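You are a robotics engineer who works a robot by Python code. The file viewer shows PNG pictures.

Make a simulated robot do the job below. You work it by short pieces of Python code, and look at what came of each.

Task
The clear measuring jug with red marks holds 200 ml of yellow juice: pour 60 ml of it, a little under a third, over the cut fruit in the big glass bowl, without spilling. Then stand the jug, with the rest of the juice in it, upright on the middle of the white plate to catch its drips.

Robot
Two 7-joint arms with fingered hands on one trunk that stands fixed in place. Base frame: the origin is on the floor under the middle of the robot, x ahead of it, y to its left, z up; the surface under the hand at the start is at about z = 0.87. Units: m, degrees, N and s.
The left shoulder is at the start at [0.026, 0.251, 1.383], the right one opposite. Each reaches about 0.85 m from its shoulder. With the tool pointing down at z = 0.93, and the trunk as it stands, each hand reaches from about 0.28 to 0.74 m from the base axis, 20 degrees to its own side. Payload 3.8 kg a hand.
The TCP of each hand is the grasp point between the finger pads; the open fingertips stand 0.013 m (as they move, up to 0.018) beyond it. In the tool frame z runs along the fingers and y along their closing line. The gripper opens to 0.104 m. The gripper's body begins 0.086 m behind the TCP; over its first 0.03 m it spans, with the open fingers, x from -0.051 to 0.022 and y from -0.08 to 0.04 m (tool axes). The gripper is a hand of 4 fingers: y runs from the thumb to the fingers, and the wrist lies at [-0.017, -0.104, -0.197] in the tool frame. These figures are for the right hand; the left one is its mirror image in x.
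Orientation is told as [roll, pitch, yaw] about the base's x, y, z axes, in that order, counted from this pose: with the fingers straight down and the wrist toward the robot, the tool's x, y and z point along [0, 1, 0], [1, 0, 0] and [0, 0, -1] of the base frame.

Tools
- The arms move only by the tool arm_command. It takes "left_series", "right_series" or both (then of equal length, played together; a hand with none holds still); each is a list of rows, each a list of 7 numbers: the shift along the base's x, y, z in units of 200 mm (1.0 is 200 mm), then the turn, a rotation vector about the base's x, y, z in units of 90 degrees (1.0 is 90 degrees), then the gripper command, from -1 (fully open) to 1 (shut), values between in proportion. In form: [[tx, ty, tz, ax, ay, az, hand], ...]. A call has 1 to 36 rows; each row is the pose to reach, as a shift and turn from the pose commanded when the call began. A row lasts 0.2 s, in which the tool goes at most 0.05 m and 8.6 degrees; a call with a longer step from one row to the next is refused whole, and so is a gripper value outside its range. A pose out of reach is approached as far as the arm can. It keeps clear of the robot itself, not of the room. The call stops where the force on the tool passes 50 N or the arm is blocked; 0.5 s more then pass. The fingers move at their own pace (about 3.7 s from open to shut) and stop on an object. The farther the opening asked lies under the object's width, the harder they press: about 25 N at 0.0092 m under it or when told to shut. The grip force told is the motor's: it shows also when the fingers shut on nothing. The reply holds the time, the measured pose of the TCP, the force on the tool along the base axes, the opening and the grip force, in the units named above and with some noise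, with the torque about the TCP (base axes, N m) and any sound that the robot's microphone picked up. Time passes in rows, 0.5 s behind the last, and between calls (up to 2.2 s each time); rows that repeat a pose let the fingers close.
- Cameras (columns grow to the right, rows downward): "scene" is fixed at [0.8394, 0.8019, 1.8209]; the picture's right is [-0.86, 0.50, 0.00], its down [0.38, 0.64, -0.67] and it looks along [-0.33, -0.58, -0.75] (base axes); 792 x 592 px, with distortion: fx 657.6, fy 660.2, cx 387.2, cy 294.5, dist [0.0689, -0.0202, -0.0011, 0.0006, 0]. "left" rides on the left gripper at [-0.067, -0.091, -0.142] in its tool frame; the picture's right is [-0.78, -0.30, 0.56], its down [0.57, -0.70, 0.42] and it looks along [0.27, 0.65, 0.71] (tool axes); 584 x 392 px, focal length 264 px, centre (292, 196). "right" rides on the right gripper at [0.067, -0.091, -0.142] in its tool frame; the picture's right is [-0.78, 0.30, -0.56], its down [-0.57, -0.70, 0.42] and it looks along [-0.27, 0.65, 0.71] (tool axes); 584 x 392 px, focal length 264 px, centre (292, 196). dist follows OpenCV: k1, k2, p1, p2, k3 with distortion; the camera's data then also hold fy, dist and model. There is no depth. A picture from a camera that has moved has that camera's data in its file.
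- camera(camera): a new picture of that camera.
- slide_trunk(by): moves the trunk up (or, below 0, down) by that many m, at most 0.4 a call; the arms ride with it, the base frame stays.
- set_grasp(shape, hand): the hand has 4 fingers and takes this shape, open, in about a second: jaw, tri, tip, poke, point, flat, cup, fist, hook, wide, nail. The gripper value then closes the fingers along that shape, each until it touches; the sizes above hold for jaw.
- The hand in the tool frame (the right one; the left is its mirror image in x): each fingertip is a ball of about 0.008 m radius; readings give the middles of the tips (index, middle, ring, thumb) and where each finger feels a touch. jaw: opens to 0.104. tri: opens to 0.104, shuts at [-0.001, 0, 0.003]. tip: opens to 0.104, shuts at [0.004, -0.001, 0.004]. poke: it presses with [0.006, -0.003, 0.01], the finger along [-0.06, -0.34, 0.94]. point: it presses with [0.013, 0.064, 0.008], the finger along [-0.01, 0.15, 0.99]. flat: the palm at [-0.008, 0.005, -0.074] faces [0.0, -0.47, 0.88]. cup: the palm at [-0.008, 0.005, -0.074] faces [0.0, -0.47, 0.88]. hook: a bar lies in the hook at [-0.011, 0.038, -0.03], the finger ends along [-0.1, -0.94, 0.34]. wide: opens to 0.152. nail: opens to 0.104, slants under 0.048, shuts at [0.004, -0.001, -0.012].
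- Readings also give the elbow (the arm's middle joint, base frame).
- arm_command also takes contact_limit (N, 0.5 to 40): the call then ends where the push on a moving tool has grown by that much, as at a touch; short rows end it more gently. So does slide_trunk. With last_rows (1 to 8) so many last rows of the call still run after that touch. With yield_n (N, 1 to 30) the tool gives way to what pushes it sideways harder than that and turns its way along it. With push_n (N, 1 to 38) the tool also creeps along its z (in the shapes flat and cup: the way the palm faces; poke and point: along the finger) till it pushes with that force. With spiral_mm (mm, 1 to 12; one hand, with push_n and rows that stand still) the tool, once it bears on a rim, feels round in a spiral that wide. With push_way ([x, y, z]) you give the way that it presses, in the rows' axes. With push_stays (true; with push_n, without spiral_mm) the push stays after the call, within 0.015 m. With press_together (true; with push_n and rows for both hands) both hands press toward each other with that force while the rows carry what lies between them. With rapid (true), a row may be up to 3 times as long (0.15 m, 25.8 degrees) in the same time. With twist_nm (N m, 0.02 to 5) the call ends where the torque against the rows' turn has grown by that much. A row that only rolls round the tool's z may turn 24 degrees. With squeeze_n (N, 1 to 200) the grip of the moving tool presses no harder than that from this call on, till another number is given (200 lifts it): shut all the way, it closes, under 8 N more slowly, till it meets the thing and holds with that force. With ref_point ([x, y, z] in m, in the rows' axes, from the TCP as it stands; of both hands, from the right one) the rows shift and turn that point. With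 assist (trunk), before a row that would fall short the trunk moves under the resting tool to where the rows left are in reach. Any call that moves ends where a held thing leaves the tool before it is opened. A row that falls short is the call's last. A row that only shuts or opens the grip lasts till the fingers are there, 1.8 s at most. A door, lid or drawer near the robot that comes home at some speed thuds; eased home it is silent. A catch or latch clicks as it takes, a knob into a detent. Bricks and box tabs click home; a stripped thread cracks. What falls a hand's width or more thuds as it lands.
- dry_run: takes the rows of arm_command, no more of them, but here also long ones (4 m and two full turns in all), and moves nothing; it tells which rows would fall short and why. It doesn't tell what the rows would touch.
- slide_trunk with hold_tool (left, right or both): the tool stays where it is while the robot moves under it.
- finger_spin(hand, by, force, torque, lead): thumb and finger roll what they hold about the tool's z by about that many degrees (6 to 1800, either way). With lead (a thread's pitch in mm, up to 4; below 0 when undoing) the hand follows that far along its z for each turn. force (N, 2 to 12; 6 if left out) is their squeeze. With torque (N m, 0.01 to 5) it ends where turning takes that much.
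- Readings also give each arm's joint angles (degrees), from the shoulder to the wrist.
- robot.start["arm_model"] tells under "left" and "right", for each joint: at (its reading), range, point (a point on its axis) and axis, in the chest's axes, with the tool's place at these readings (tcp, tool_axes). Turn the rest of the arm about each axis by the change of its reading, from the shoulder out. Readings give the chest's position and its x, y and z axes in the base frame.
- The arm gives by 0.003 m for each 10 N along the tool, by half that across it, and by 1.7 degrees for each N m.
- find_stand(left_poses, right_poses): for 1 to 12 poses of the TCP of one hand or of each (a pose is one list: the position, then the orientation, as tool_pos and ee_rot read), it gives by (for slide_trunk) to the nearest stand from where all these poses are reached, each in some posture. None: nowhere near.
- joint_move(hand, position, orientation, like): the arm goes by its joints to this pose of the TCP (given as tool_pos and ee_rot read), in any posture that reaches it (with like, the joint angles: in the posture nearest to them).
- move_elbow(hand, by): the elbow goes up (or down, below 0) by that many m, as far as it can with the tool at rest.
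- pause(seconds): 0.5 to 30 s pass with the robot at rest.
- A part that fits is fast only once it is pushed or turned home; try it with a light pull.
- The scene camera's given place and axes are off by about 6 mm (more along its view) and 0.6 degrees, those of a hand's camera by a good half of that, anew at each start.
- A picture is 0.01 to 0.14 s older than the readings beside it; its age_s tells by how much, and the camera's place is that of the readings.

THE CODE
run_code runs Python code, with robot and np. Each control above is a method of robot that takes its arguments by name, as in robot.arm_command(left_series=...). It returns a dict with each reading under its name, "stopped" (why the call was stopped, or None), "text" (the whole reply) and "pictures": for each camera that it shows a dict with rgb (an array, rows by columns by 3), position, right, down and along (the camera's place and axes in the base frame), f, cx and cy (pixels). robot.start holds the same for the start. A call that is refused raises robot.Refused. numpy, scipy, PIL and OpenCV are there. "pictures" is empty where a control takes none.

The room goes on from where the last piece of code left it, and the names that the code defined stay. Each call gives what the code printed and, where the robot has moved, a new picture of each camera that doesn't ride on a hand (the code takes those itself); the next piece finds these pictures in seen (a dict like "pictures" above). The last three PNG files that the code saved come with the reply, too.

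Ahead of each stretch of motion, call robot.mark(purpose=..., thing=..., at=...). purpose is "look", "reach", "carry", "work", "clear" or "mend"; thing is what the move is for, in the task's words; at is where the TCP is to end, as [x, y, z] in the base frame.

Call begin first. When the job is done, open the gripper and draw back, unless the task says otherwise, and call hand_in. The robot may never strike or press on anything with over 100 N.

Request:
begin()

```text
The code runs in /workdir/runs/start0.
time: 0.0
left_tool_pos: [0.4602, 0.3821, 1.3038]
left_ee_rot: [-0.1, 0.2, 0.2]
left_contact_force: [-0.5, 0.4, 0.4]
left_ft_torque: [0.01, -0.02, 0.02]
left_width: 0.1036
left_finger_force: 0.0
left_shape: jaw
left_fingertips: [[-0.0121, 0.059, 0.003], [0.0106, 0.0597, 0.004], [0.0352, 0.0601, 0.0004], [0.0007, -0.0594, 0.0011]]
left_joint angles: [51.7, 60.4, -15.1, 116.6, 64.2, -102.9, 31.2]
left_elbow: [0.1739, 0.5278, 1.3021]
right_tool_pos: [0.5877, -0.1056, 1.2583]
right_ee_rot: [0.0, 0.1, 0.1]
right_contact_force: [0.0, -0.5, -0.3]
right_ft_torque: [0.02, 0.04, 0.03]
right_width: 0.1039
right_finger_force: 0.1
right_shape: jaw
right_fingertips: [[0.0119, 0.0584, 0.003], [-0.0108, 0.0595, 0.0041], [-0.0345, 0.0589, 0.0007], [0.0, -0.0593, 0.0011]]
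right_joint angles: [79.3, 22.9, -60.2, 91.1, 46.1, -95.1, 54.1]
right_elbow: [0.3282, -0.3502, 1.3373]
trunk travel left (down, up): [-0.534, 0.223]
chest position: [0.0093, 0.0016, 1.3826]
chest axes: [[0.9998, -0.0002, -0.0183], [0.0002, 1.0, -0.0009], [0.0183, 0.0009, 0.9998]]
at 0 s; pictures: scene
```

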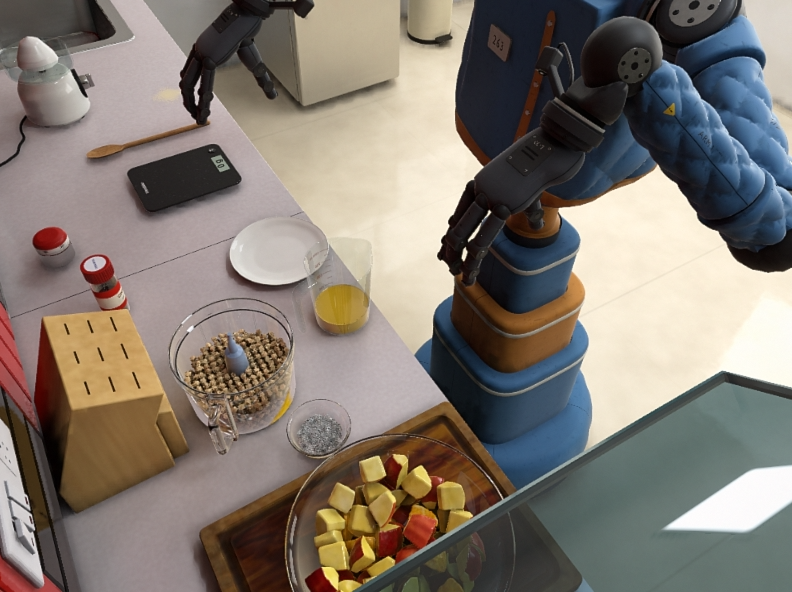

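```python
import cv2, json
from PIL import Image
print(robot.start.keys())
print(robot.start['arm_model'])
P={}
for c in ['scene','left','right']:
    r=robot.camera(camera=c)
    p=r['pictures'][c]; P[c]=p
    print(c,{k:v for k,v in p.items() if k!='rgb'})
    im=Image.fromarray(p['rgb']); im=im.resize((im.width*2,im.height*2),Image.LANCZOS); im.save(f'{c}0.png')
```

```text
dict_keys(['stopped', 'text', 'time', 'left_tool_pos', 'left_ee_rot', 'left_contact_force', 'left_ft_torque', 'left_width', 'left_finger_force', 'left_shape', 'left_fingertips', 'left_joint angles', 'left_elbow', 'right_tool_pos', 'right_ee_rot', 'right_contact_force', 'right_ft_torque', 'right_width', 'right_finger_force', 'right_shape', 'right_fingertips', 'right_joint angles', 'right_elbow', 'trunk travel left (down, up)', 'chest position', 'chest axes', 'pictures', 'arm_model'])
{'left': {'at': [51.74, 60.44, -15.13, 116.62, 64.19, -102.87, 31.2], 'range': [[-66.0, 170.0], [-23.0, 147.0], [-147.0, 147.0], [2.0, 144.0], [-164.0, 164.0], [-115.0, 115.0], [-172.0, 172.0]], 'point': [[0.0158, 0.1804, 0.001], [0.0158, 0.2494, 0.001], [0.0533, 0.3336, -0.0283], [0.1639, 0.5261, -0.0785], [0.2337, 0.4993, -0.0126], [0.3386, 0.3969, 0.127], [0.3726, 0.397, 0.0837]], 'axis': [[0.0, -1.0, -0.0009], [0.6169, -0.0007, 0.787], [-0.3883, -0.8701, 0.3035], [0.4998, -0.4756, -0.7239], [-0.5182, 0.5055, -0.6899], [-0.4072, -0.8551, -0.3208], [-0.6178, -0.0008, 0.7864]], 'slides': [False, False, False, False, False, False, False], 'tcp': [0.447, 0.3803, -0.0674], 'tool_axes': [[-0.0001, 1.0, 0.0009], [0.9998, 0.0001, 0.0201], [0.0201, 0.0009, -0.9998]]}, 'right': {'at': [79.3, 22.85, -60.22, 91.11, 46.14, -95.05, 54.12], 'range': [[-66.0, 170.0], [-23.0, 147.0], [-147.0, 147.0], [2.0, 144.0], [-164.0, 164.0], [-115.0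, 115.0], [-172.0, 172.0]], 'point': [[0.0158, -0.1829, 0.0006], [0.0158, -0.2519, 0.0006], [0.1034, -0.2894, -0.0157], [0.3204, -0.3534, -0.0412], [0.3859, -0.2876, -0.0049], [0.4678, -0.1243, 0.0823], [0.5018, -0.1243, 0.039]], 'axis': [[0.0, -1.0, -0.0009], [-0.1827, 0.0009, -0.9832], [0.906, -0.3882, -0.1687], [-0.0311, -0.4585, 0.8881], [0.4044, 0.8068, 0.4307], [0.6375, -0.5863, 0.4998], [0.6176, 0.001, -0.7865]], 'slides': [False, False, False, False, False, False, False], 'tcp': [0.5761, -0.1073, -0.1122], 'tool_axes': [[-0.0005, 1.0, 0.001], [0.9998, 0.0004, 0.0199], [0.0199, 0.001, -0.9998]]}}
scene {'position': array([0.8394, 0.8019, 1.8209]), 'right': array([-0.8642,  0.5032,  0.    ]), 'down': array([ 0.3755,  0.6449, -0.6656]), 'along': array([-0.3349, -0.5752, -0.7463]), 'f': 657.6, 'cx': 387.2, 'cy': 294.5, 'fy': 660.2, 'dist': array([ 0.0689, -0.0202, -0.0011,  0.0006,  0.    ]), 'model': 'radial', 'age_s': 0.037}
left {'position': array([0.3692, 0.3157, 1.4462]), 'right': array([-0.2968, -0.7767, -0.5556]), 'down': array([-0.7024,  0.5717, -0.424 ]), 'along': array([ 0.6471,  0.2644, -0.7152]), 'f': 264.5, 'cx': 292.0, 'cy': 196.0, 'age_s': 0.031}
right {'position': array([ 0.4973, -0.0379,  1.3993]), 'right': array([ 0.2968, -0.7764,  0.556 ]), 'down': array([-0.7018, -0.5722, -0.4244]), 'along': array([ 0.6477, -0.2643, -0.7146]), 'f': 264.5, 'cx': 292.0, 'cy': 196.0, 'age_s': 0.026}
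at 0 s; pictures: scene0.png, left0.png, right0.png
```

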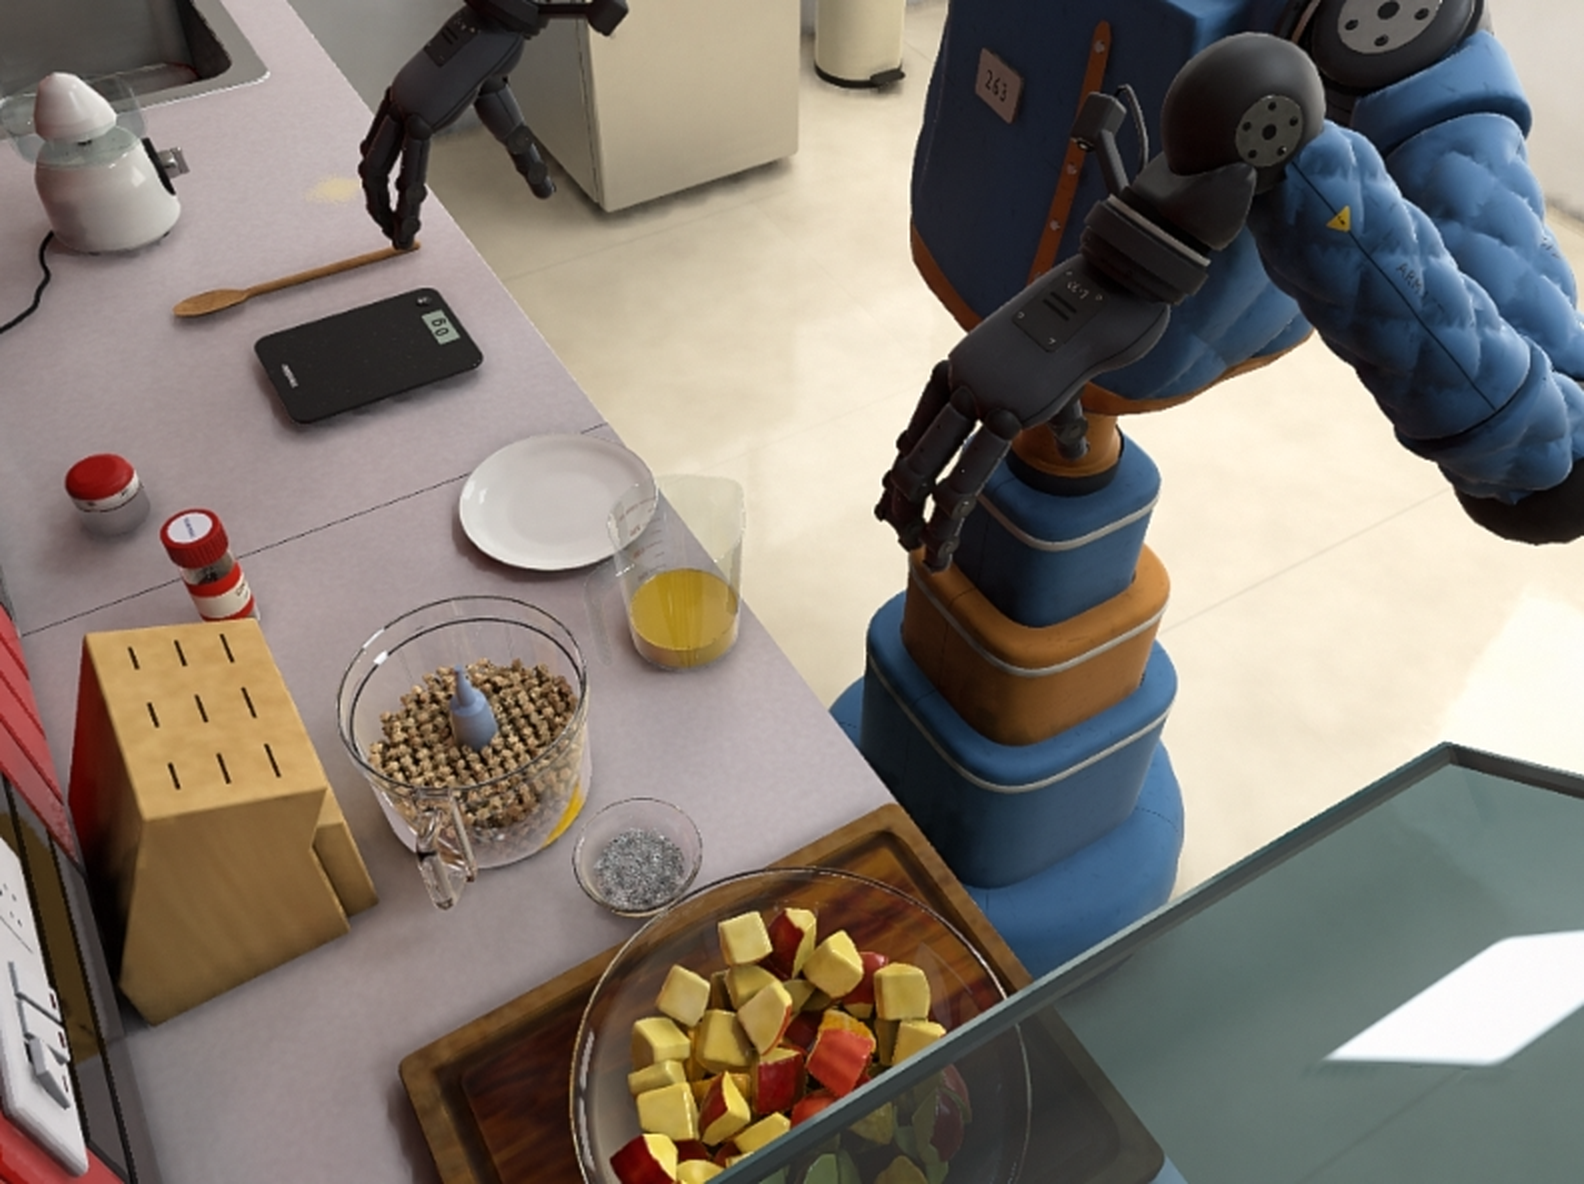

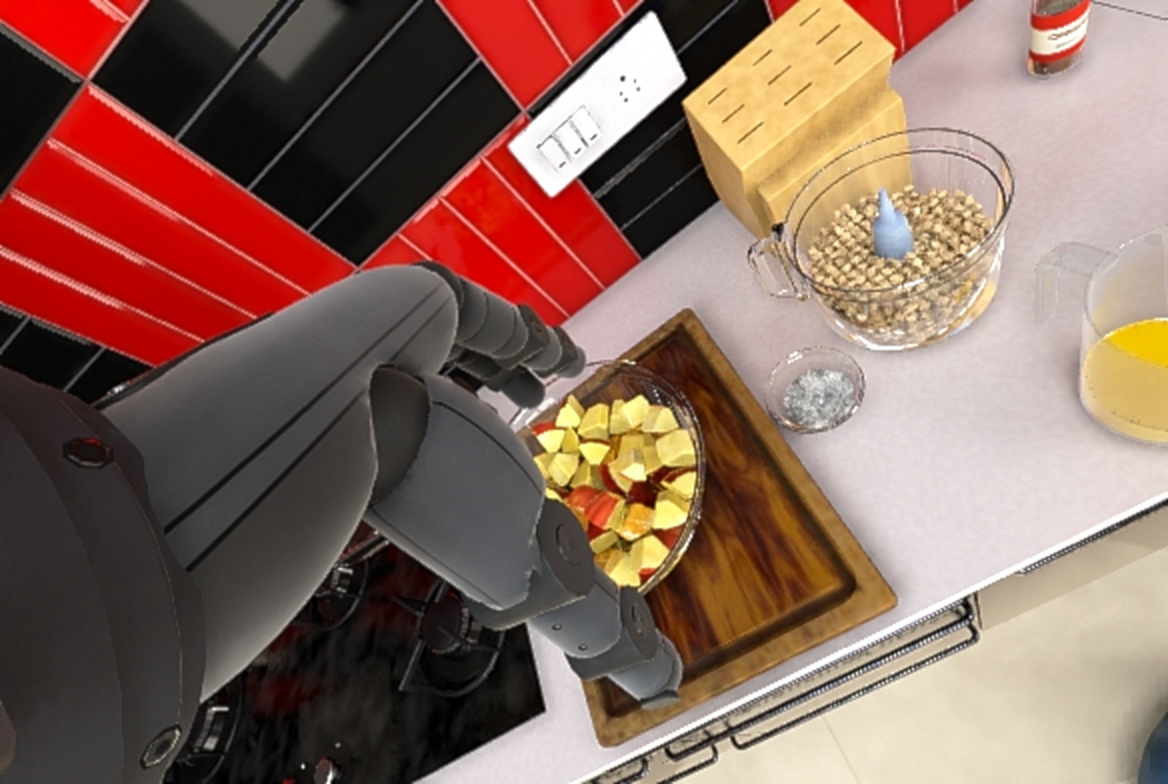

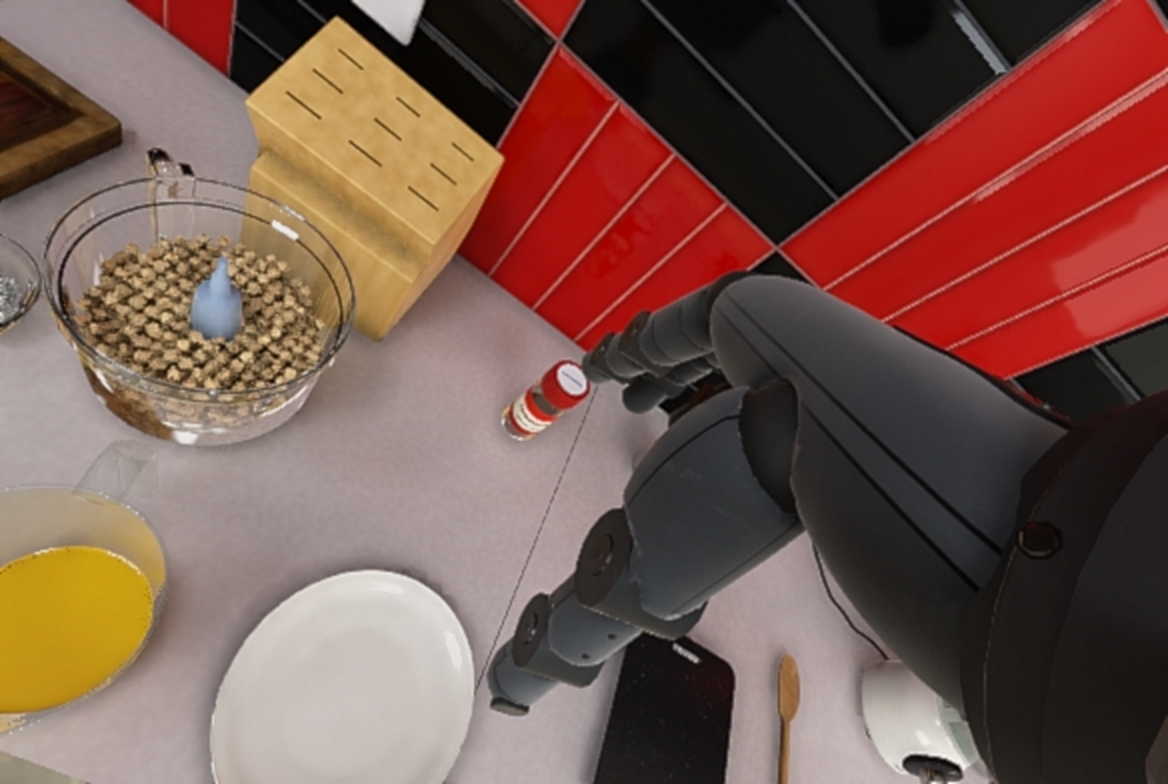

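```python
def avg(c,n=8):
    ims=[]
    for i in range(n):
        p=robot.camera(camera=c)['pictures'][c]; ims.append(p['rgb'].astype(float))
    p=dict(p); p['rgb']=np.clip(np.mean(ims,0),0,255).astype(np.uint8); p['rgbf']=np.mean(ims,0)
    return p
def K(p):
    return np.array([[p['f'],0,p['cx']],[0,p.get('fy',p['f']),p['cy']],[0,0,1.]])
def Rc(p):
    return np.array([p['right'],p['down'],p['along']])
def proj(p,X):
    X=np.atleast_2d(np.array(X,float))
    Xc=(X-p['position'])@Rc(p).T
    uv,_=cv2.projectPoints(Xc.reshape(-1,1,3),np.zeros(3),np.zeros(3),K(p),np.array(p.get('dist',np.zeros(5)),float))
    return uv.reshape(-1,2)
def ray(p,uv):
    uv=np.array(uv,float).reshape(-1,1,2)
    n=cv2.undistortPoints(uv,K(p),np.array(p.get('dist',np.zeros(5)),float)).reshape(-1,2)
    d=np.c_[n,np.ones(len(n))]@Rc(p)
    return d/np.linalg.norm(d,axis=1,keepdims=True)
def onz(p,uv,z):
    d=ray(p,uv); t=(z-p['position'][2])/d[:,2]
    return p['position']+d*t[:,None]
def tri(obs):
    A=np.zeros((3,3));b=np.zeros(3)
    for p,uv in obs:
        d=ray(p,uv)[0]; M=np.eye(3)-np.outer(d,d); A+=M; b+=M@p['position']
    X=np.linalg.solve(A,b)
    return X,[np.round(proj(p,X)[0]-uv,1) for p,uv in obs]
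from PIL import ImageDraw
def crop(p,box,s,name,lines=(),grid=10,contrast=None):
    x0,y0,x1,y1=box
    a=p.get('rgbf',p['rgb']).astype(float)[y0:y1,x0:x1]
    if contrast:
        lo,hi=contrast; a=(a-lo)/(hi-lo)*255
    a=cv2.resize(a,None,fx=s,fy=s,interpolation=cv2.INTER_CUBIC)
    im=Image.fromarray(np.clip(a,0,255).astype(np.uint8)); d=ImageDraw.Draw(im)
    f=lambda uv:((uv[0]-x0+.5)*s-.5,(uv[1]-y0+.5)*s-.5)
    if grid:
        for x in range((x0//grid+1)*grid,x1,grid):
            X=f((x,0))[0]; d.line([(X,0),(X,6)],fill=(0,0,255)); d.text((X-8,8),str(x),fill=(0,0,255))
        for y in range((y0//grid+1)*grid,y1,grid):
            Y=f((0,y))[1]; d.line([(0,Y),(6,Y)],fill=(0,0,255)); d.text((8,Y-5),str(y),fill=(0,0,255))
    for L,col in lines:
        for uv in proj(p,L):
            q=f(uv); d.ellipse([q[0]-1,q[1]-1,q[0]+1,q[1]+1],fill=col)
    im.save(name)
for c in ['scene','left','right']: P[c]=avg(c,10)
crop(P['scene'],(280,220,390,350),8,'a.png',contrast=(100,240))
crop(P['left'],(495,95,584,240),7,'b.png',contrast=(120,255))
crop(P['right'],(0,205,120,392),6,'c.png',contrast=(80,200))
print(robot.camera(camera='scene')['text'])
```

```text
taken
at 0 s; pictures: a.png, b.png, c.png
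```

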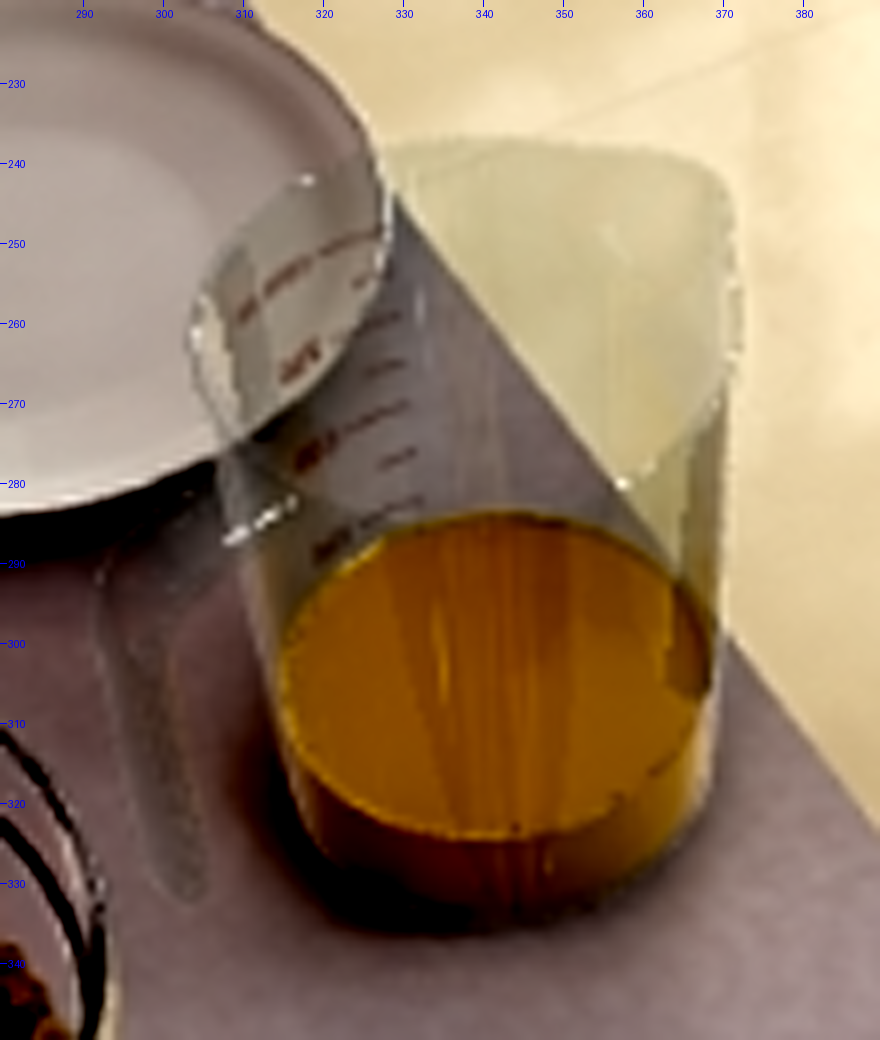

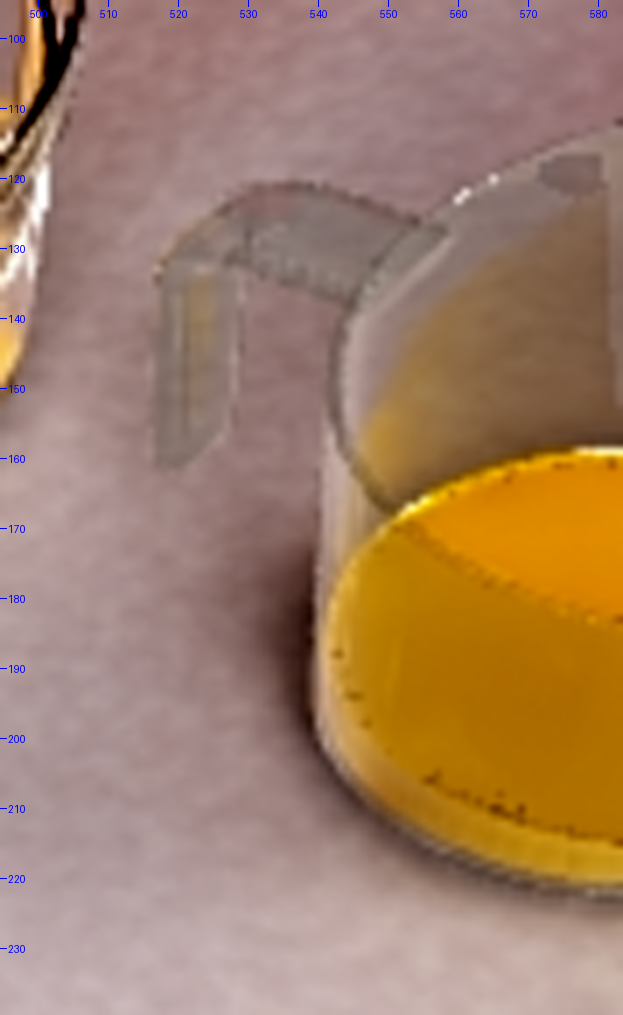

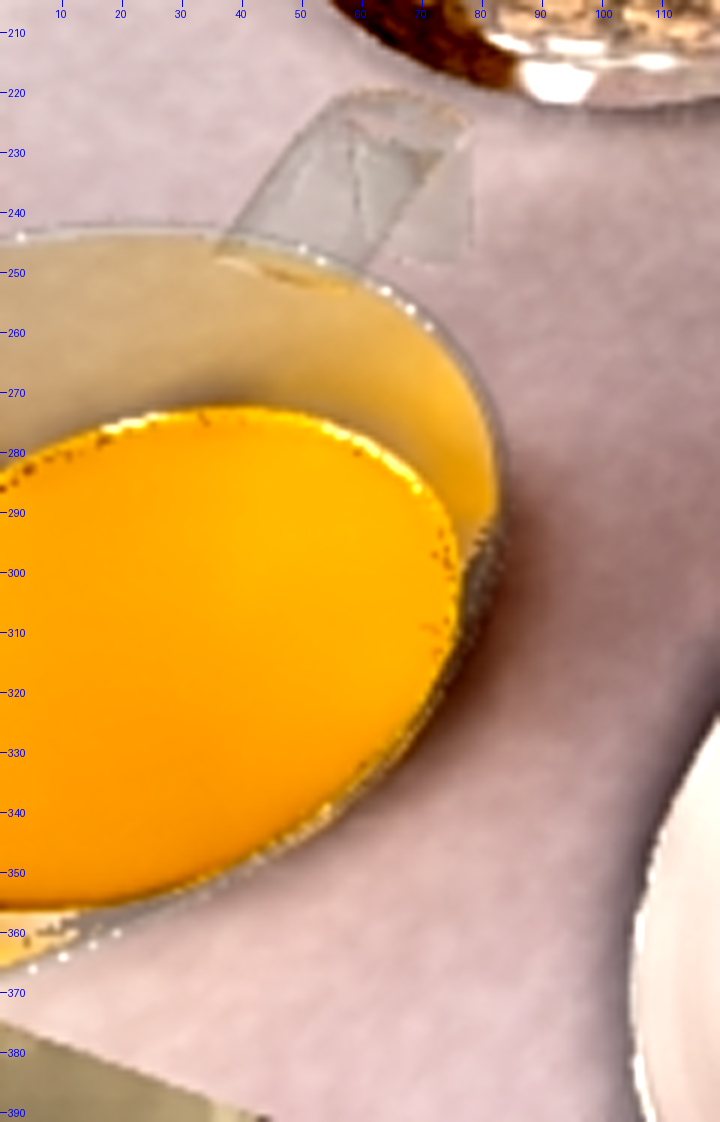

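```python
crop(P['scene'],(20,220,360,592),4,'a.png',grid=20)
crop(P['left'],(320,0,584,320),4,'b.png',grid=20)
crop(P['right'],(0,0,320,240),4,'c.png',grid=20)
```

```text
at 0 s; pictures: a.png, b.png, c.png
```

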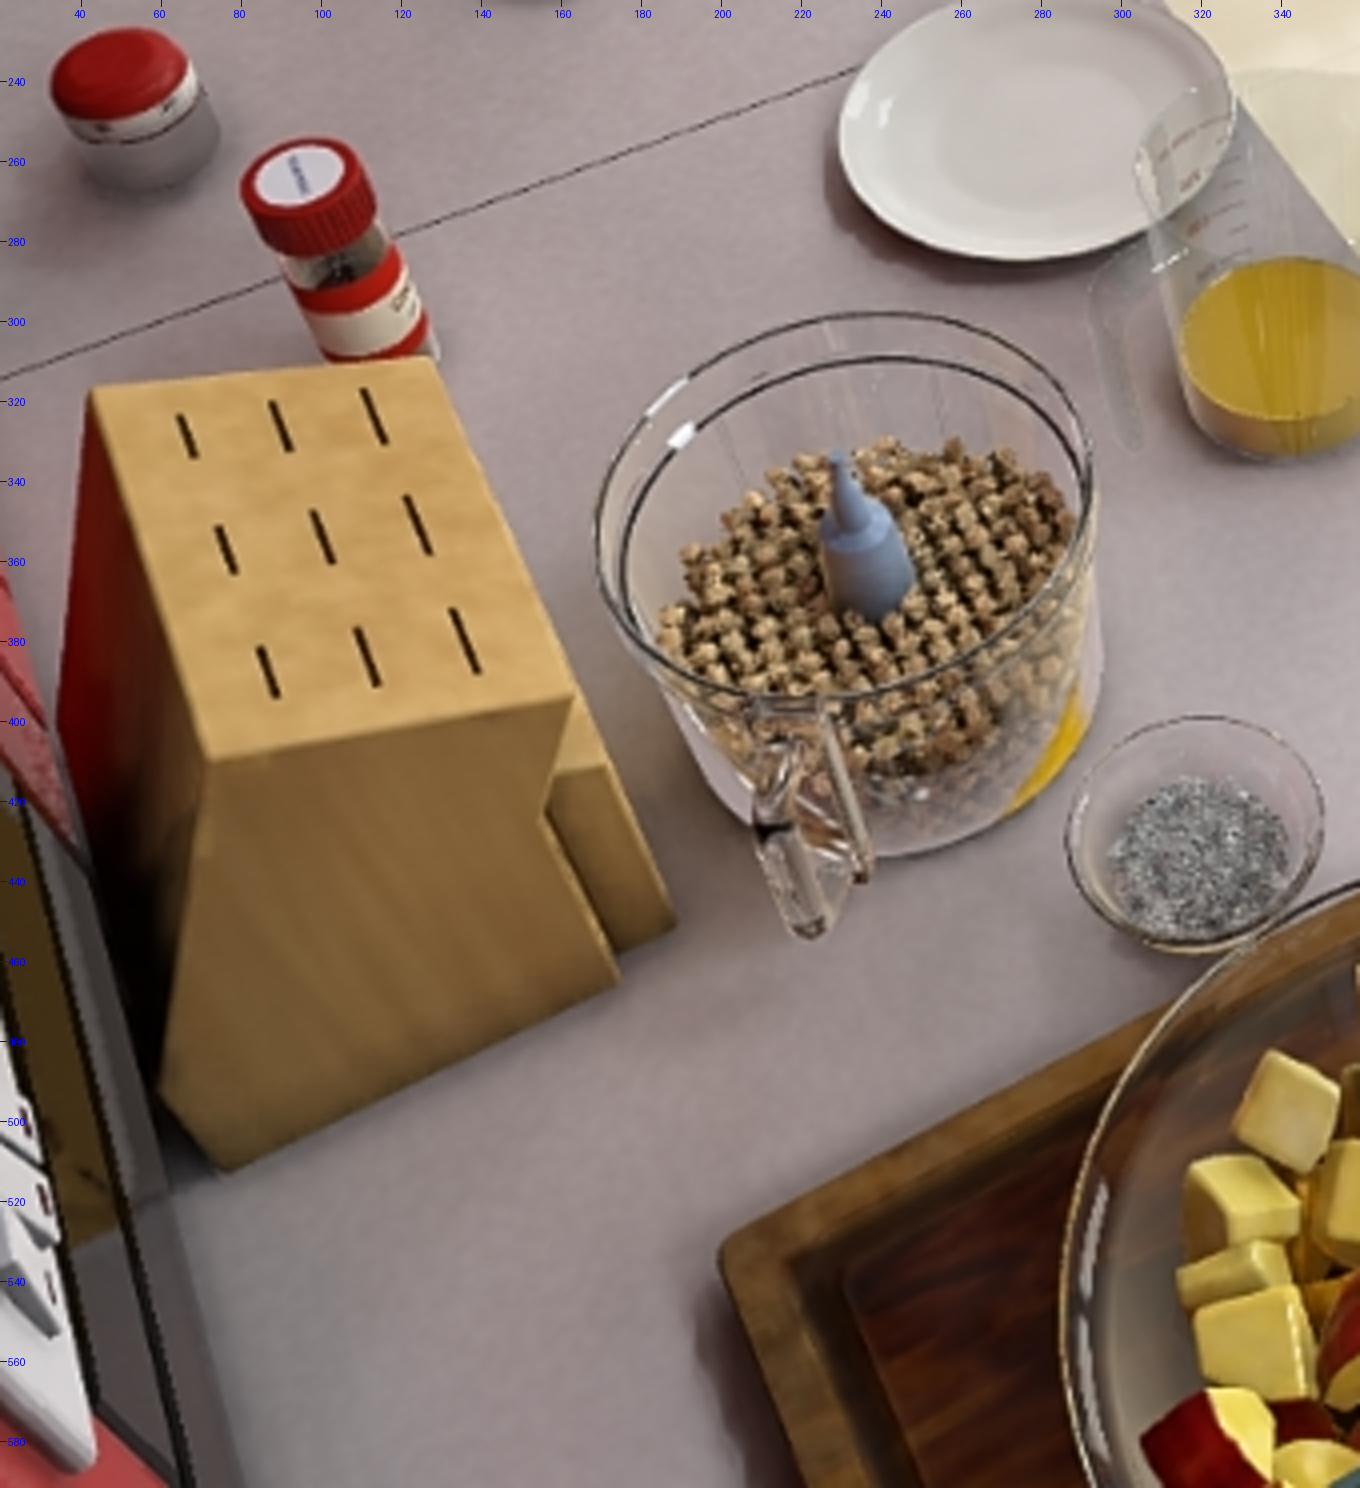

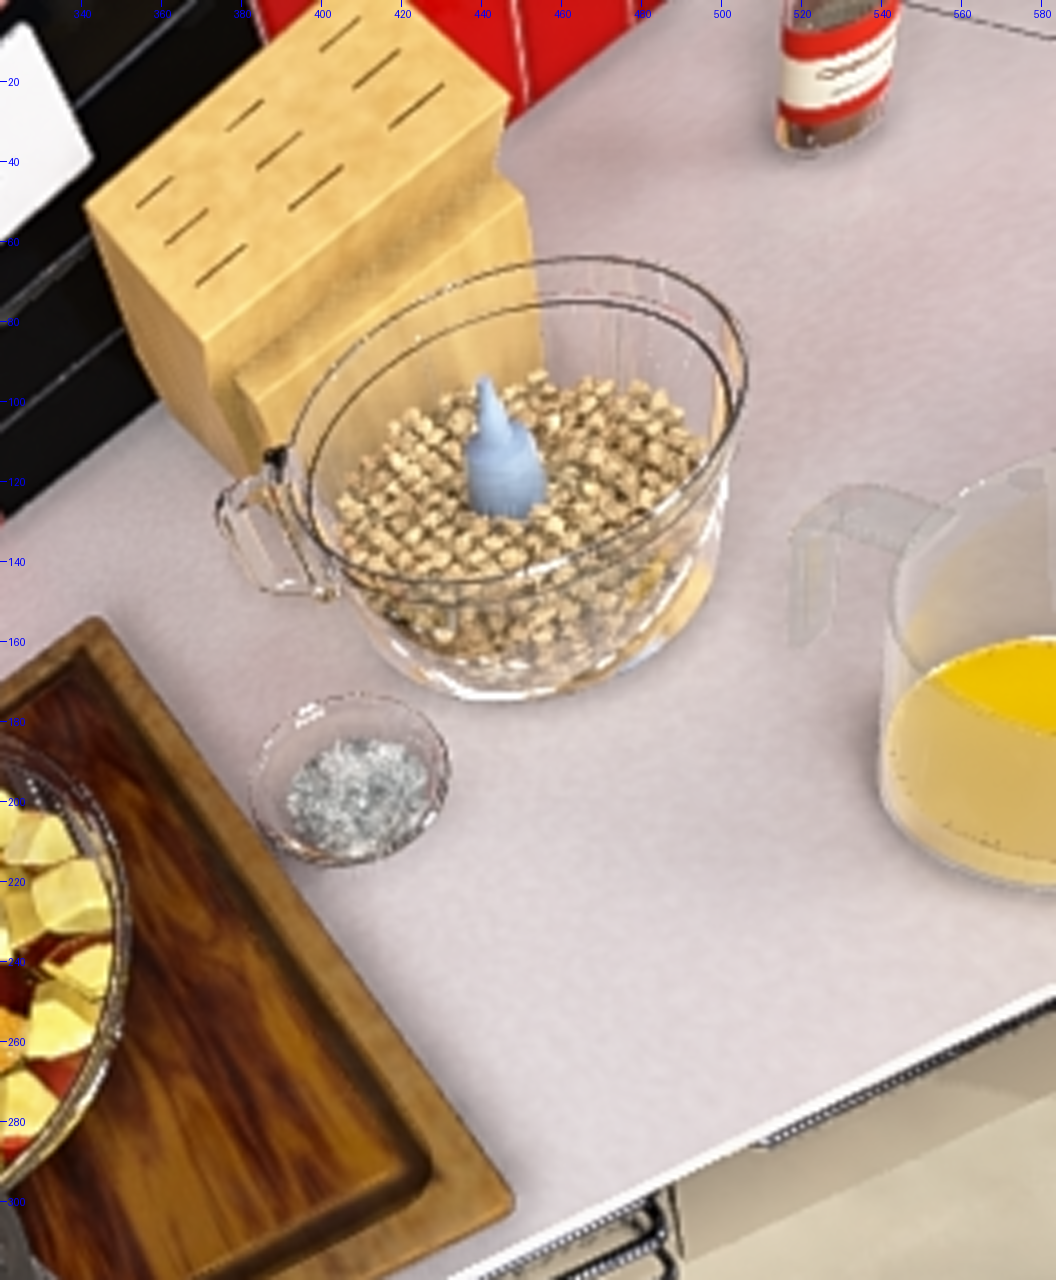

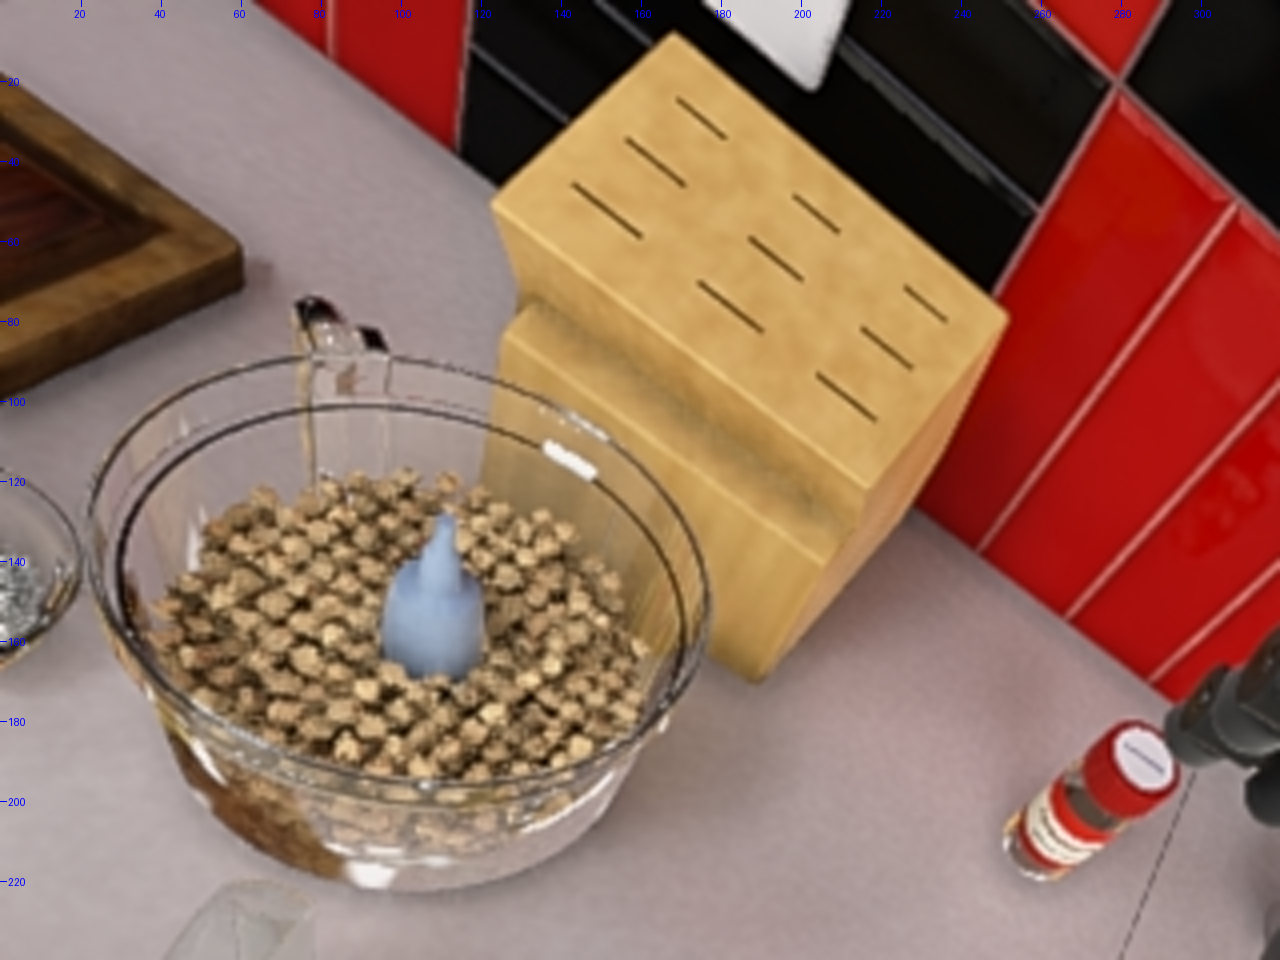

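```python
from scipy.optimize import least_squares
from scipy.spatial.transform import Rotation as Rot
def z4(X,Y,x0,y0,s=4): return (x0+(X+.5)/s-.5,y0+(Y+.5)/s-.5)
S=lambda X,Y:z4(X,Y,20,220); L=lambda X,Y:z4(X,Y,320,0); R_=lambda X,Y:z4(X,Y,0,0)
pts={
'A':dict(scene=S(210,757),left=L(86,207),right=R_(674,33)),
'B':dict(scene=S(573,692),left=L(205,343),right=R_(493,203)),
'C':dict(scene=S(430,358),left=L(508,98),right=R_(866,490)),
'D':dict(scene=S(90,389),right=R_(1008,317)),
's1':dict(scene=S(465,640),left=L(220,265),right=R_(607,210)),
's2':dict(scene=S(373,416),left=L(416,106),right=R_(846,397)),
's3':dict(scene=S(268,672),left=L(155,192),right=R_(701,118)),
's4':dict(scene=S(187,436),left=L(340,33),right=R_(925,304)),
's5':dict(scene=S(322,537),left=L(279,150),right=R_(775,259)),
'blade':dict(scene=S(838,455),left=L(484,380),right=R_(446,517)),
'cap':dict(scene=S(299,175),right=R_(1143,758)),
'board1':dict(scene=S(722,1250),left=L(97,618),right=R_(241,250)),
'board2':dict(scene=(446,402),left=L(513,1205)),
'spoon':dict(scene=(86.7,155.3),right=(394.5,327)),
'salt':dict(scene=S(1198,858),left=L(357,797)),
}
for k,o in pts.items():
    print(k,*tri([(P[c],uv) for c,uv in o.items()]))
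cams=['scene','left','right']
def adj(p,d):
    q=dict(p); M=Rot.from_rotvec(d[3:]).as_matrix()
    q['position']=p['position']+d[:3]
    for k in ['right','down','along']: q[k]=M@p[k]
    return q
names=list(pts)
X0=np.array([tri([(P[c],uv) for c,uv in pts[k].items()])[0] for k in names])
def res(x):
    r=[]
    Q={c:adj(P[c],x[6*i:6*i+6]) for i,c in enumerate(cams)}
    for i,c in enumerate(cams):
        s=1 if c=='scene' else .55
        r+=list(x[6*i:6*i+3]/(.005*s))+list(x[6*i+3:6*i+6]/(np.radians(.4)*s))
    X=x[18:].reshape(-1,3)
    for j,k in enumerate(names):
        for c,uv in pts[k].items(): r+=list((proj(Q[c],X[j])[0]-uv)/(.35 if k[0]=='s' and len(k)==2 else .9))
    return np.array(r)
sol=least_squares(res,np.r_[np.zeros(18),X0.ravel()])
print(np.round(sol.x[:18].reshape(3,6),4),sol.cost)
for k,X in zip(names,sol.x[18:].reshape(-1,3)): print(k,np.round(X,4))
DC={c:sol.x[6*i:6*i+6] for i,c in enumerate(cams)}
Q={c:adj(P[c],DC[c]) for c in cams}
```

```text
A [0.96005066 0.19857943 1.08827863] [array([-4. , -1.6]), array([0.7, 0.8]), array([-2.3, -0.7])]
B [0.8549426  0.19792244 1.042378  ] [array([-3.6, -1.2]), array([0.5, 0.9]), array([-2.5, -0.5])]
C [0.85472175 0.02098653 1.04252276] [array([-3. , -1.6]), array([1.1, 1.4]), array([-1.6, -0.9])]
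D [0.96042025 0.01894338 1.08539988] [array([-2.4, -1.5]), array([-1.8,  0.6])]
s1 [0.88018107 0.16782425 1.05569483] [array([-3.8, -1.6]), array([0.9, 1.4]), array([-2.2, -1. ])]
s2 [0.88034197 0.05140278 1.05539707] [array([-3.2, -1.7]), array([0.9, 1.3]), array([-1.7, -0.7])]
s3 [0.93754541 0.1676885  1.07993354] [array([-3.7, -1.7]), array([0.7, 1.2]), array([-1.9, -0.8])]
s4 [0.93756056 0.05122916 1.07993238] [array([-3.3, -2. ]), array([0.9, 1.4]), array([-1.6, -0.8])]
s5 [0.90946954 0.10948855 1.06778168] [array([-3.4, -1.7]), array([0.8, 1.3]), array([-1.7, -0.9])]
blade [0.73544952 0.12398484 1.01842124] [array([-4. , -1.4]), array([0.7, 1.7]), array([-3.1, -0.5])]
cap [ 0.87387227 -0.16819492  0.98492534] [array([-1.7, -1.1]), array([-1.4,  0.5])]
board1 [0.88340549 0.33310467 0.88445317] [array([-4. , -1.3]), array([0.4, 1.4]), array([-1.7, -0.8])]
board2 [0.45688902 0.3334043  0.88485204] [array([-1.8, -0.5]), array([-0.4,  1.7])]
spoon [ 0.80319604 -0.66339797  0.87204581] [array([-1.1, -1.3]), array([-1.3,  0.1])]
salt [0.66458548 0.27648249 0.87968   ] [array([-2.2, -1.4]), array([-0.6,  1.8])]
[[ 0.0031 -0.0016  0.0018 -0.0017 -0.0028  0.0011]
 [-0.0005 -0.0004 -0.0013  0.0004  0.0013  0.0002]
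 [-0.0005  0.0009  0.0007 -0.0003 -0.0005  0.0009]] 3.0103301390685413
A [0.9628 0.198  1.0879]
B [0.8574 0.1972 1.042 ]
C [0.8579 0.0195 1.0412]
D [0.9645 0.0186 1.0868]
s1 [0.8828 0.167  1.0549]
s2 [0.8835 0.0502 1.0543]
s3 [0.9405 0.1671 1.0794]
s4 [0.941  0.0501 1.0789]
s5 [0.9125 0.1086 1.067 ]
blade [0.7376 0.1228 1.0176]
cap [ 0.8786 -0.1702  0.9852]
board1 [0.8855 0.3327 0.8835]
board2 [0.4587 0.3303 0.8814]
spoon [ 0.8093 -0.6742  0.8674]
salt [0.6678 0.273  0.8747]
at 0 s; pictures: none, as the robot has not moved
```

```python
Sj=lambda X,Y:z4(X,Y,280,220,8); Lj=lambda X,Y:z4(X,Y,495,95,7); Rj=lambda X,Y:z4(X,Y,0,205,6)
def circ(c,r,n=180):
    t=np.linspace(0,2*np.pi,n,endpoint=False)
    return np.c_[c[0]+r*np.cos(t),c[1]+r*np.sin(t),np.full(n,c[2])]
def fitcirc(obs,x0,fixz=None):
    def f(x):
        r=[]
        z=x[2] if fixz is None else fixz
        for p,uvs in obs:
            X=onz(p,uvs,z); r+=list(np.hypot(X[:,0]-x[0],X[:,1]-x[1])-x[3])
        return np.array(r)*1000
    s=least_squares(f,x0); return np.round(s.x,4),np.round(np.std(s.fun),2)
juice=[(Q['scene'],[Sj(*a) for a in [(283,680),(300,610),(380,540),(490,512),(600,530),(690,590),(713,660),(680,755),(600,818),(490,840),(380,815),(305,750)]]),
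(Q['left'],[Lj(*a) for a in [(600,449),(500,462),(410,505),(350,560),(328,640),(365,725),(440,790),(520,825),(615,845)]]),
(Q['right'],[Rj(*a) for a in [(5,468),(120,422),(240,405),(350,430),(430,490),(460,580),(440,680),(380,765),(280,845),(150,895),(20,910)]])]
print('juice',fitcirc(juice,[.52,.1,.9,.045]))
rim=[(Q['scene'],[Sj(*a) for a in [(188,340),(215,255),(305,178),(400,145),(205,415),(270,490),(620,487),(700,420),(738,340)]]),
(Q['left'],[Lj(*a) for a in [(615,125),(530,158),(460,195),(380,265),(335,350),(338,430),(390,510),(480,575),(600,618)]]),
(Q['right'],[Rj(*a) for a in [(20,233),(140,222),(300,245),(410,305),(480,390),(505,480),(115,935),(30,972)]])]
print('rim',fitcirc(rim,[.52,.1,1.0,.05]))
base=[(Q['scene'],[Sj(*a) for a in [(320,850),(400,910),(500,928),(600,900),(680,840)]]),
(Q['left'],[Lj(*a) for a in [(325,750),(380,812),(460,860),(540,885),(615,890)]])]
print('base',fitcirc(base,[.52,.1,.87,.045]))
h2=lambda X,Y:z4(X,Y,0,0,2)
plate=[(Q['scene'],[S(*a) for a in [(838,140),(860,70),(940,8),(870,205),(950,252),(1030,261),(1130,236),(1205,175),(1234,100),(1205,30)]]),
(Q['right'],[h2(*a) for a in [(211,740),(222,680),(270,610),(360,570),(430,590),(468,640),(473,700),(445,775)]])]
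print('plate',fitcirc(plate,[.52,-.1,.88,.09]))
crop(P['scene'],(260,400,600,592),4,'a.png',grid=20)
crop(P['left'],(230,150,400,320),6,'b.png',grid=20)
print(onz(Q['scene'],[(305,214),(415,355),(140,0)],.868))
```

```text
juice (array([0.5127, 0.0552, 0.8903, 0.0509]), np.float64(0.82))
rim (array([0.513 , 0.0546, 1.0039, 0.0601]), np.float64(0.93))
base (array([0.5145, 0.0572, 0.8582, 0.0485]), np.float64(0.4))
plate (array([ 0.5494, -0.1516,  0.8779,  0.1008]), np.float64(1.0))
[[ 0.4547395  -0.23037306  0.868     ]
 [ 0.44738618  0.21310156  0.868     ]
 [ 0.46860953 -1.39103708  0.868     ]]
at 0 s; pictures: a.png, b.png
```

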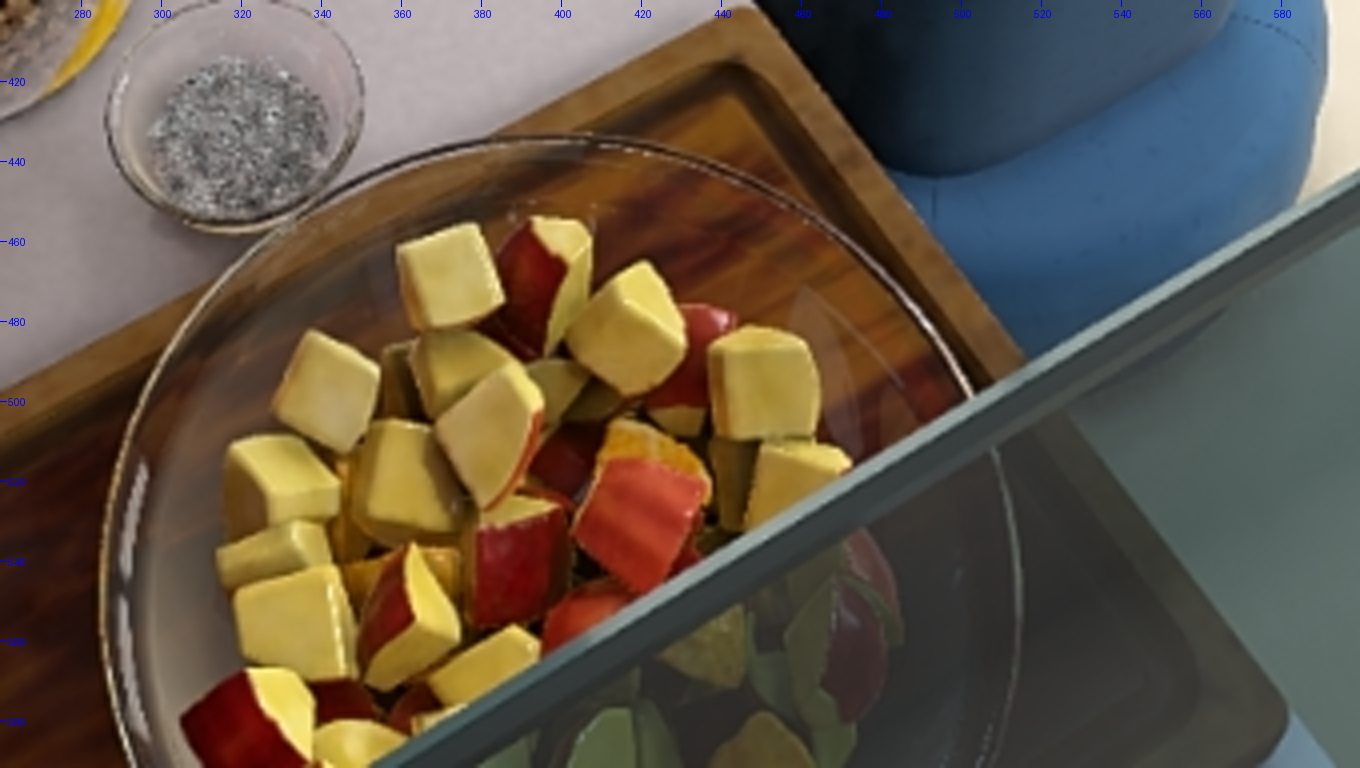

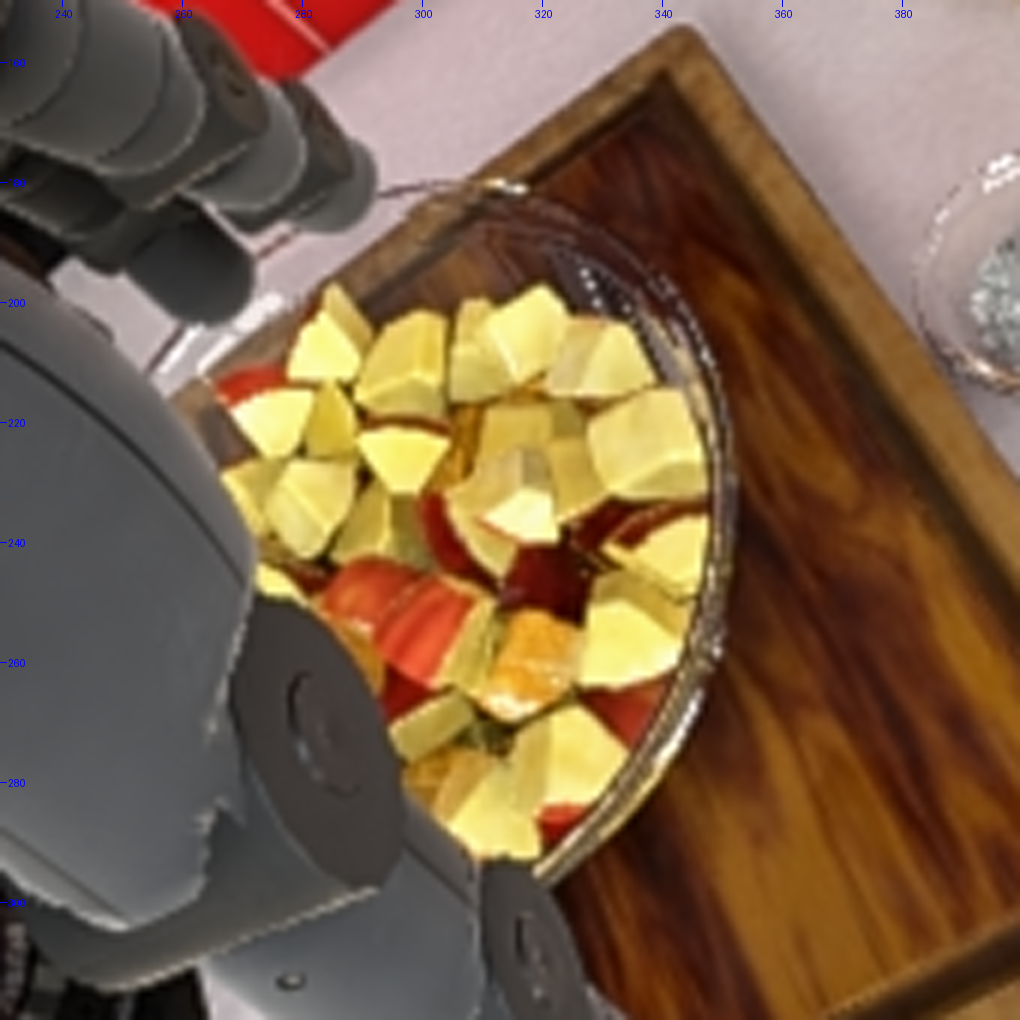

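```python
Sb=lambda X,Y:z4(X,Y,260,400,4); Lb=lambda X,Y:z4(X,Y,230,150,6)
bowl=[(Q['scene'],[Sb(*a) for a in [(125,765),(101,600),(128,420),(220,275),(330,190),(450,145),(560,133),(700,160),(850,242),(970,385),(1022,590),(1000,740)]]),
(Q['left'],[Lb(*a) for a in [(160,350),(260,255),(390,192),(500,183),(600,220),(700,320),(737,480),(715,680),(640,800),(550,880)]])]
print('bowl',fitcirc(bowl,[.65,.5,1.0,.13]))
print('fruit',tri([(Q['scene'],Sb(640,520)),(Q['left'],Lb(425,630))]))
print('fruit',tri([(Q['scene'],Sb(410,545)),(Q['left'],Lb(445,432))]))
print('handle end',tri([(Q['scene'],Sj(182,890)),(Q['left'],Lj(190,450)),(Q['right'],Rj(435,255))]))
print('handle bend',tri([(Q['scene'],Sj(125,580)),(Q['left'],Lj(215,235)),(Q['right'],Rj(400,105))]))
print('handle root',tri([(Q['scene'],Sj(255,480)),(Q['left'],Lj(395,262)),(Q['right'],Rj(290,265))]))
print('spout',onz(Q['scene'],[Sj(*a) for a in [(480,135),(560,140),(640,148),(690,158),(720,178),(735,210),(742,290)]],1.004))
proc=[(Q['scene'],[S(*a) for a in [(595,540),(670,395),(870,312),(1040,380),(1092,500),(1000,645),(820,700),(650,650)]]),
(Q['left'],[L(*a) for a in [(285,480),(380,325),(590,257),(748,370),(660,520),(450,585)]]),
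(Q['right'],[R_(*a) for a in [(87,530),(170,395),(330,352),(580,425),(710,600),(620,750),(420,790),(180,700)]])]
print('proc',fitcirc(proc,[.73,.12,1.0,.1]))
print('block foot',tri([(Q['scene'],S(677,922)),(Q['left'],L(300,500))]))
crop(Q['scene'],(280,220,390,350),8,'a.png',contrast=(100,240),lines=[(circ([.513,.055,1.004],.060),(255,0,0)),(circ([.513,.055,.8903],.0509),(0,255,0)),(circ([.513,.055,.863],.0505),(0,255,255))])
crop(Q['left'],(495,95,584,240),7,'b.png',contrast=(120,255),lines=[(circ([.513,.055,1.004],.060),(255,0,0)),(circ([.513,.055,.8903],.0509),(0,255,0)),(circ([.513,.055,.863],.0505),(0,255,255))])
```

```text
bowl (array([0.6687, 0.5234, 1.0069, 0.1433]), np.float64(1.47))
fruit (array([0.63687752, 0.52141605, 0.98207602]), [array([-1. , -0.3]), array([-0.2,  0.6])])
fruit (array([0.70486143, 0.48810877, 0.97718132]), [array([-1.9, -0.9]), array([-0.4,  1.1])])
handle end (array([0.60517257, 0.07475926, 0.88713879]), [array([-1. ,  0.1]), array([1.2, 0.4]), array([-0.9, -0.6])])
handle bend (array([0.60448516, 0.07704998, 0.99042997]), [array([0.9, 1.5]), array([ 1.1, -2.1]), array([-0.7,  0.2])])
handle root (array([0.57044048, 0.06797535, 0.99669815]), [array([0.1, 0.6]), array([ 2.3, -0.2]), array([ 0.3, -1.7])])
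spout [[0.48217554 0.00281647 1.004     ]
 [0.46732336 0.01337922 1.004     ]
 [0.45296512 0.02478807 1.004     ]
 [0.44479791 0.03332592 1.004     ]
 [0.44211273 0.04238331 1.004     ]
 [0.44421276 0.05302468 1.004     ]
 [0.45515248 0.07571982 1.004     ]]
proc (array([0.7383, 0.1226, 0.991 , 0.0967]), np.float64(1.69))
block foot (array([0.86040842, 0.18992614, 0.88072447]), [array([-3.3, -3.1]), array([-1. ,  2.7])])
at 0 s; pictures: a.png, b.png
```

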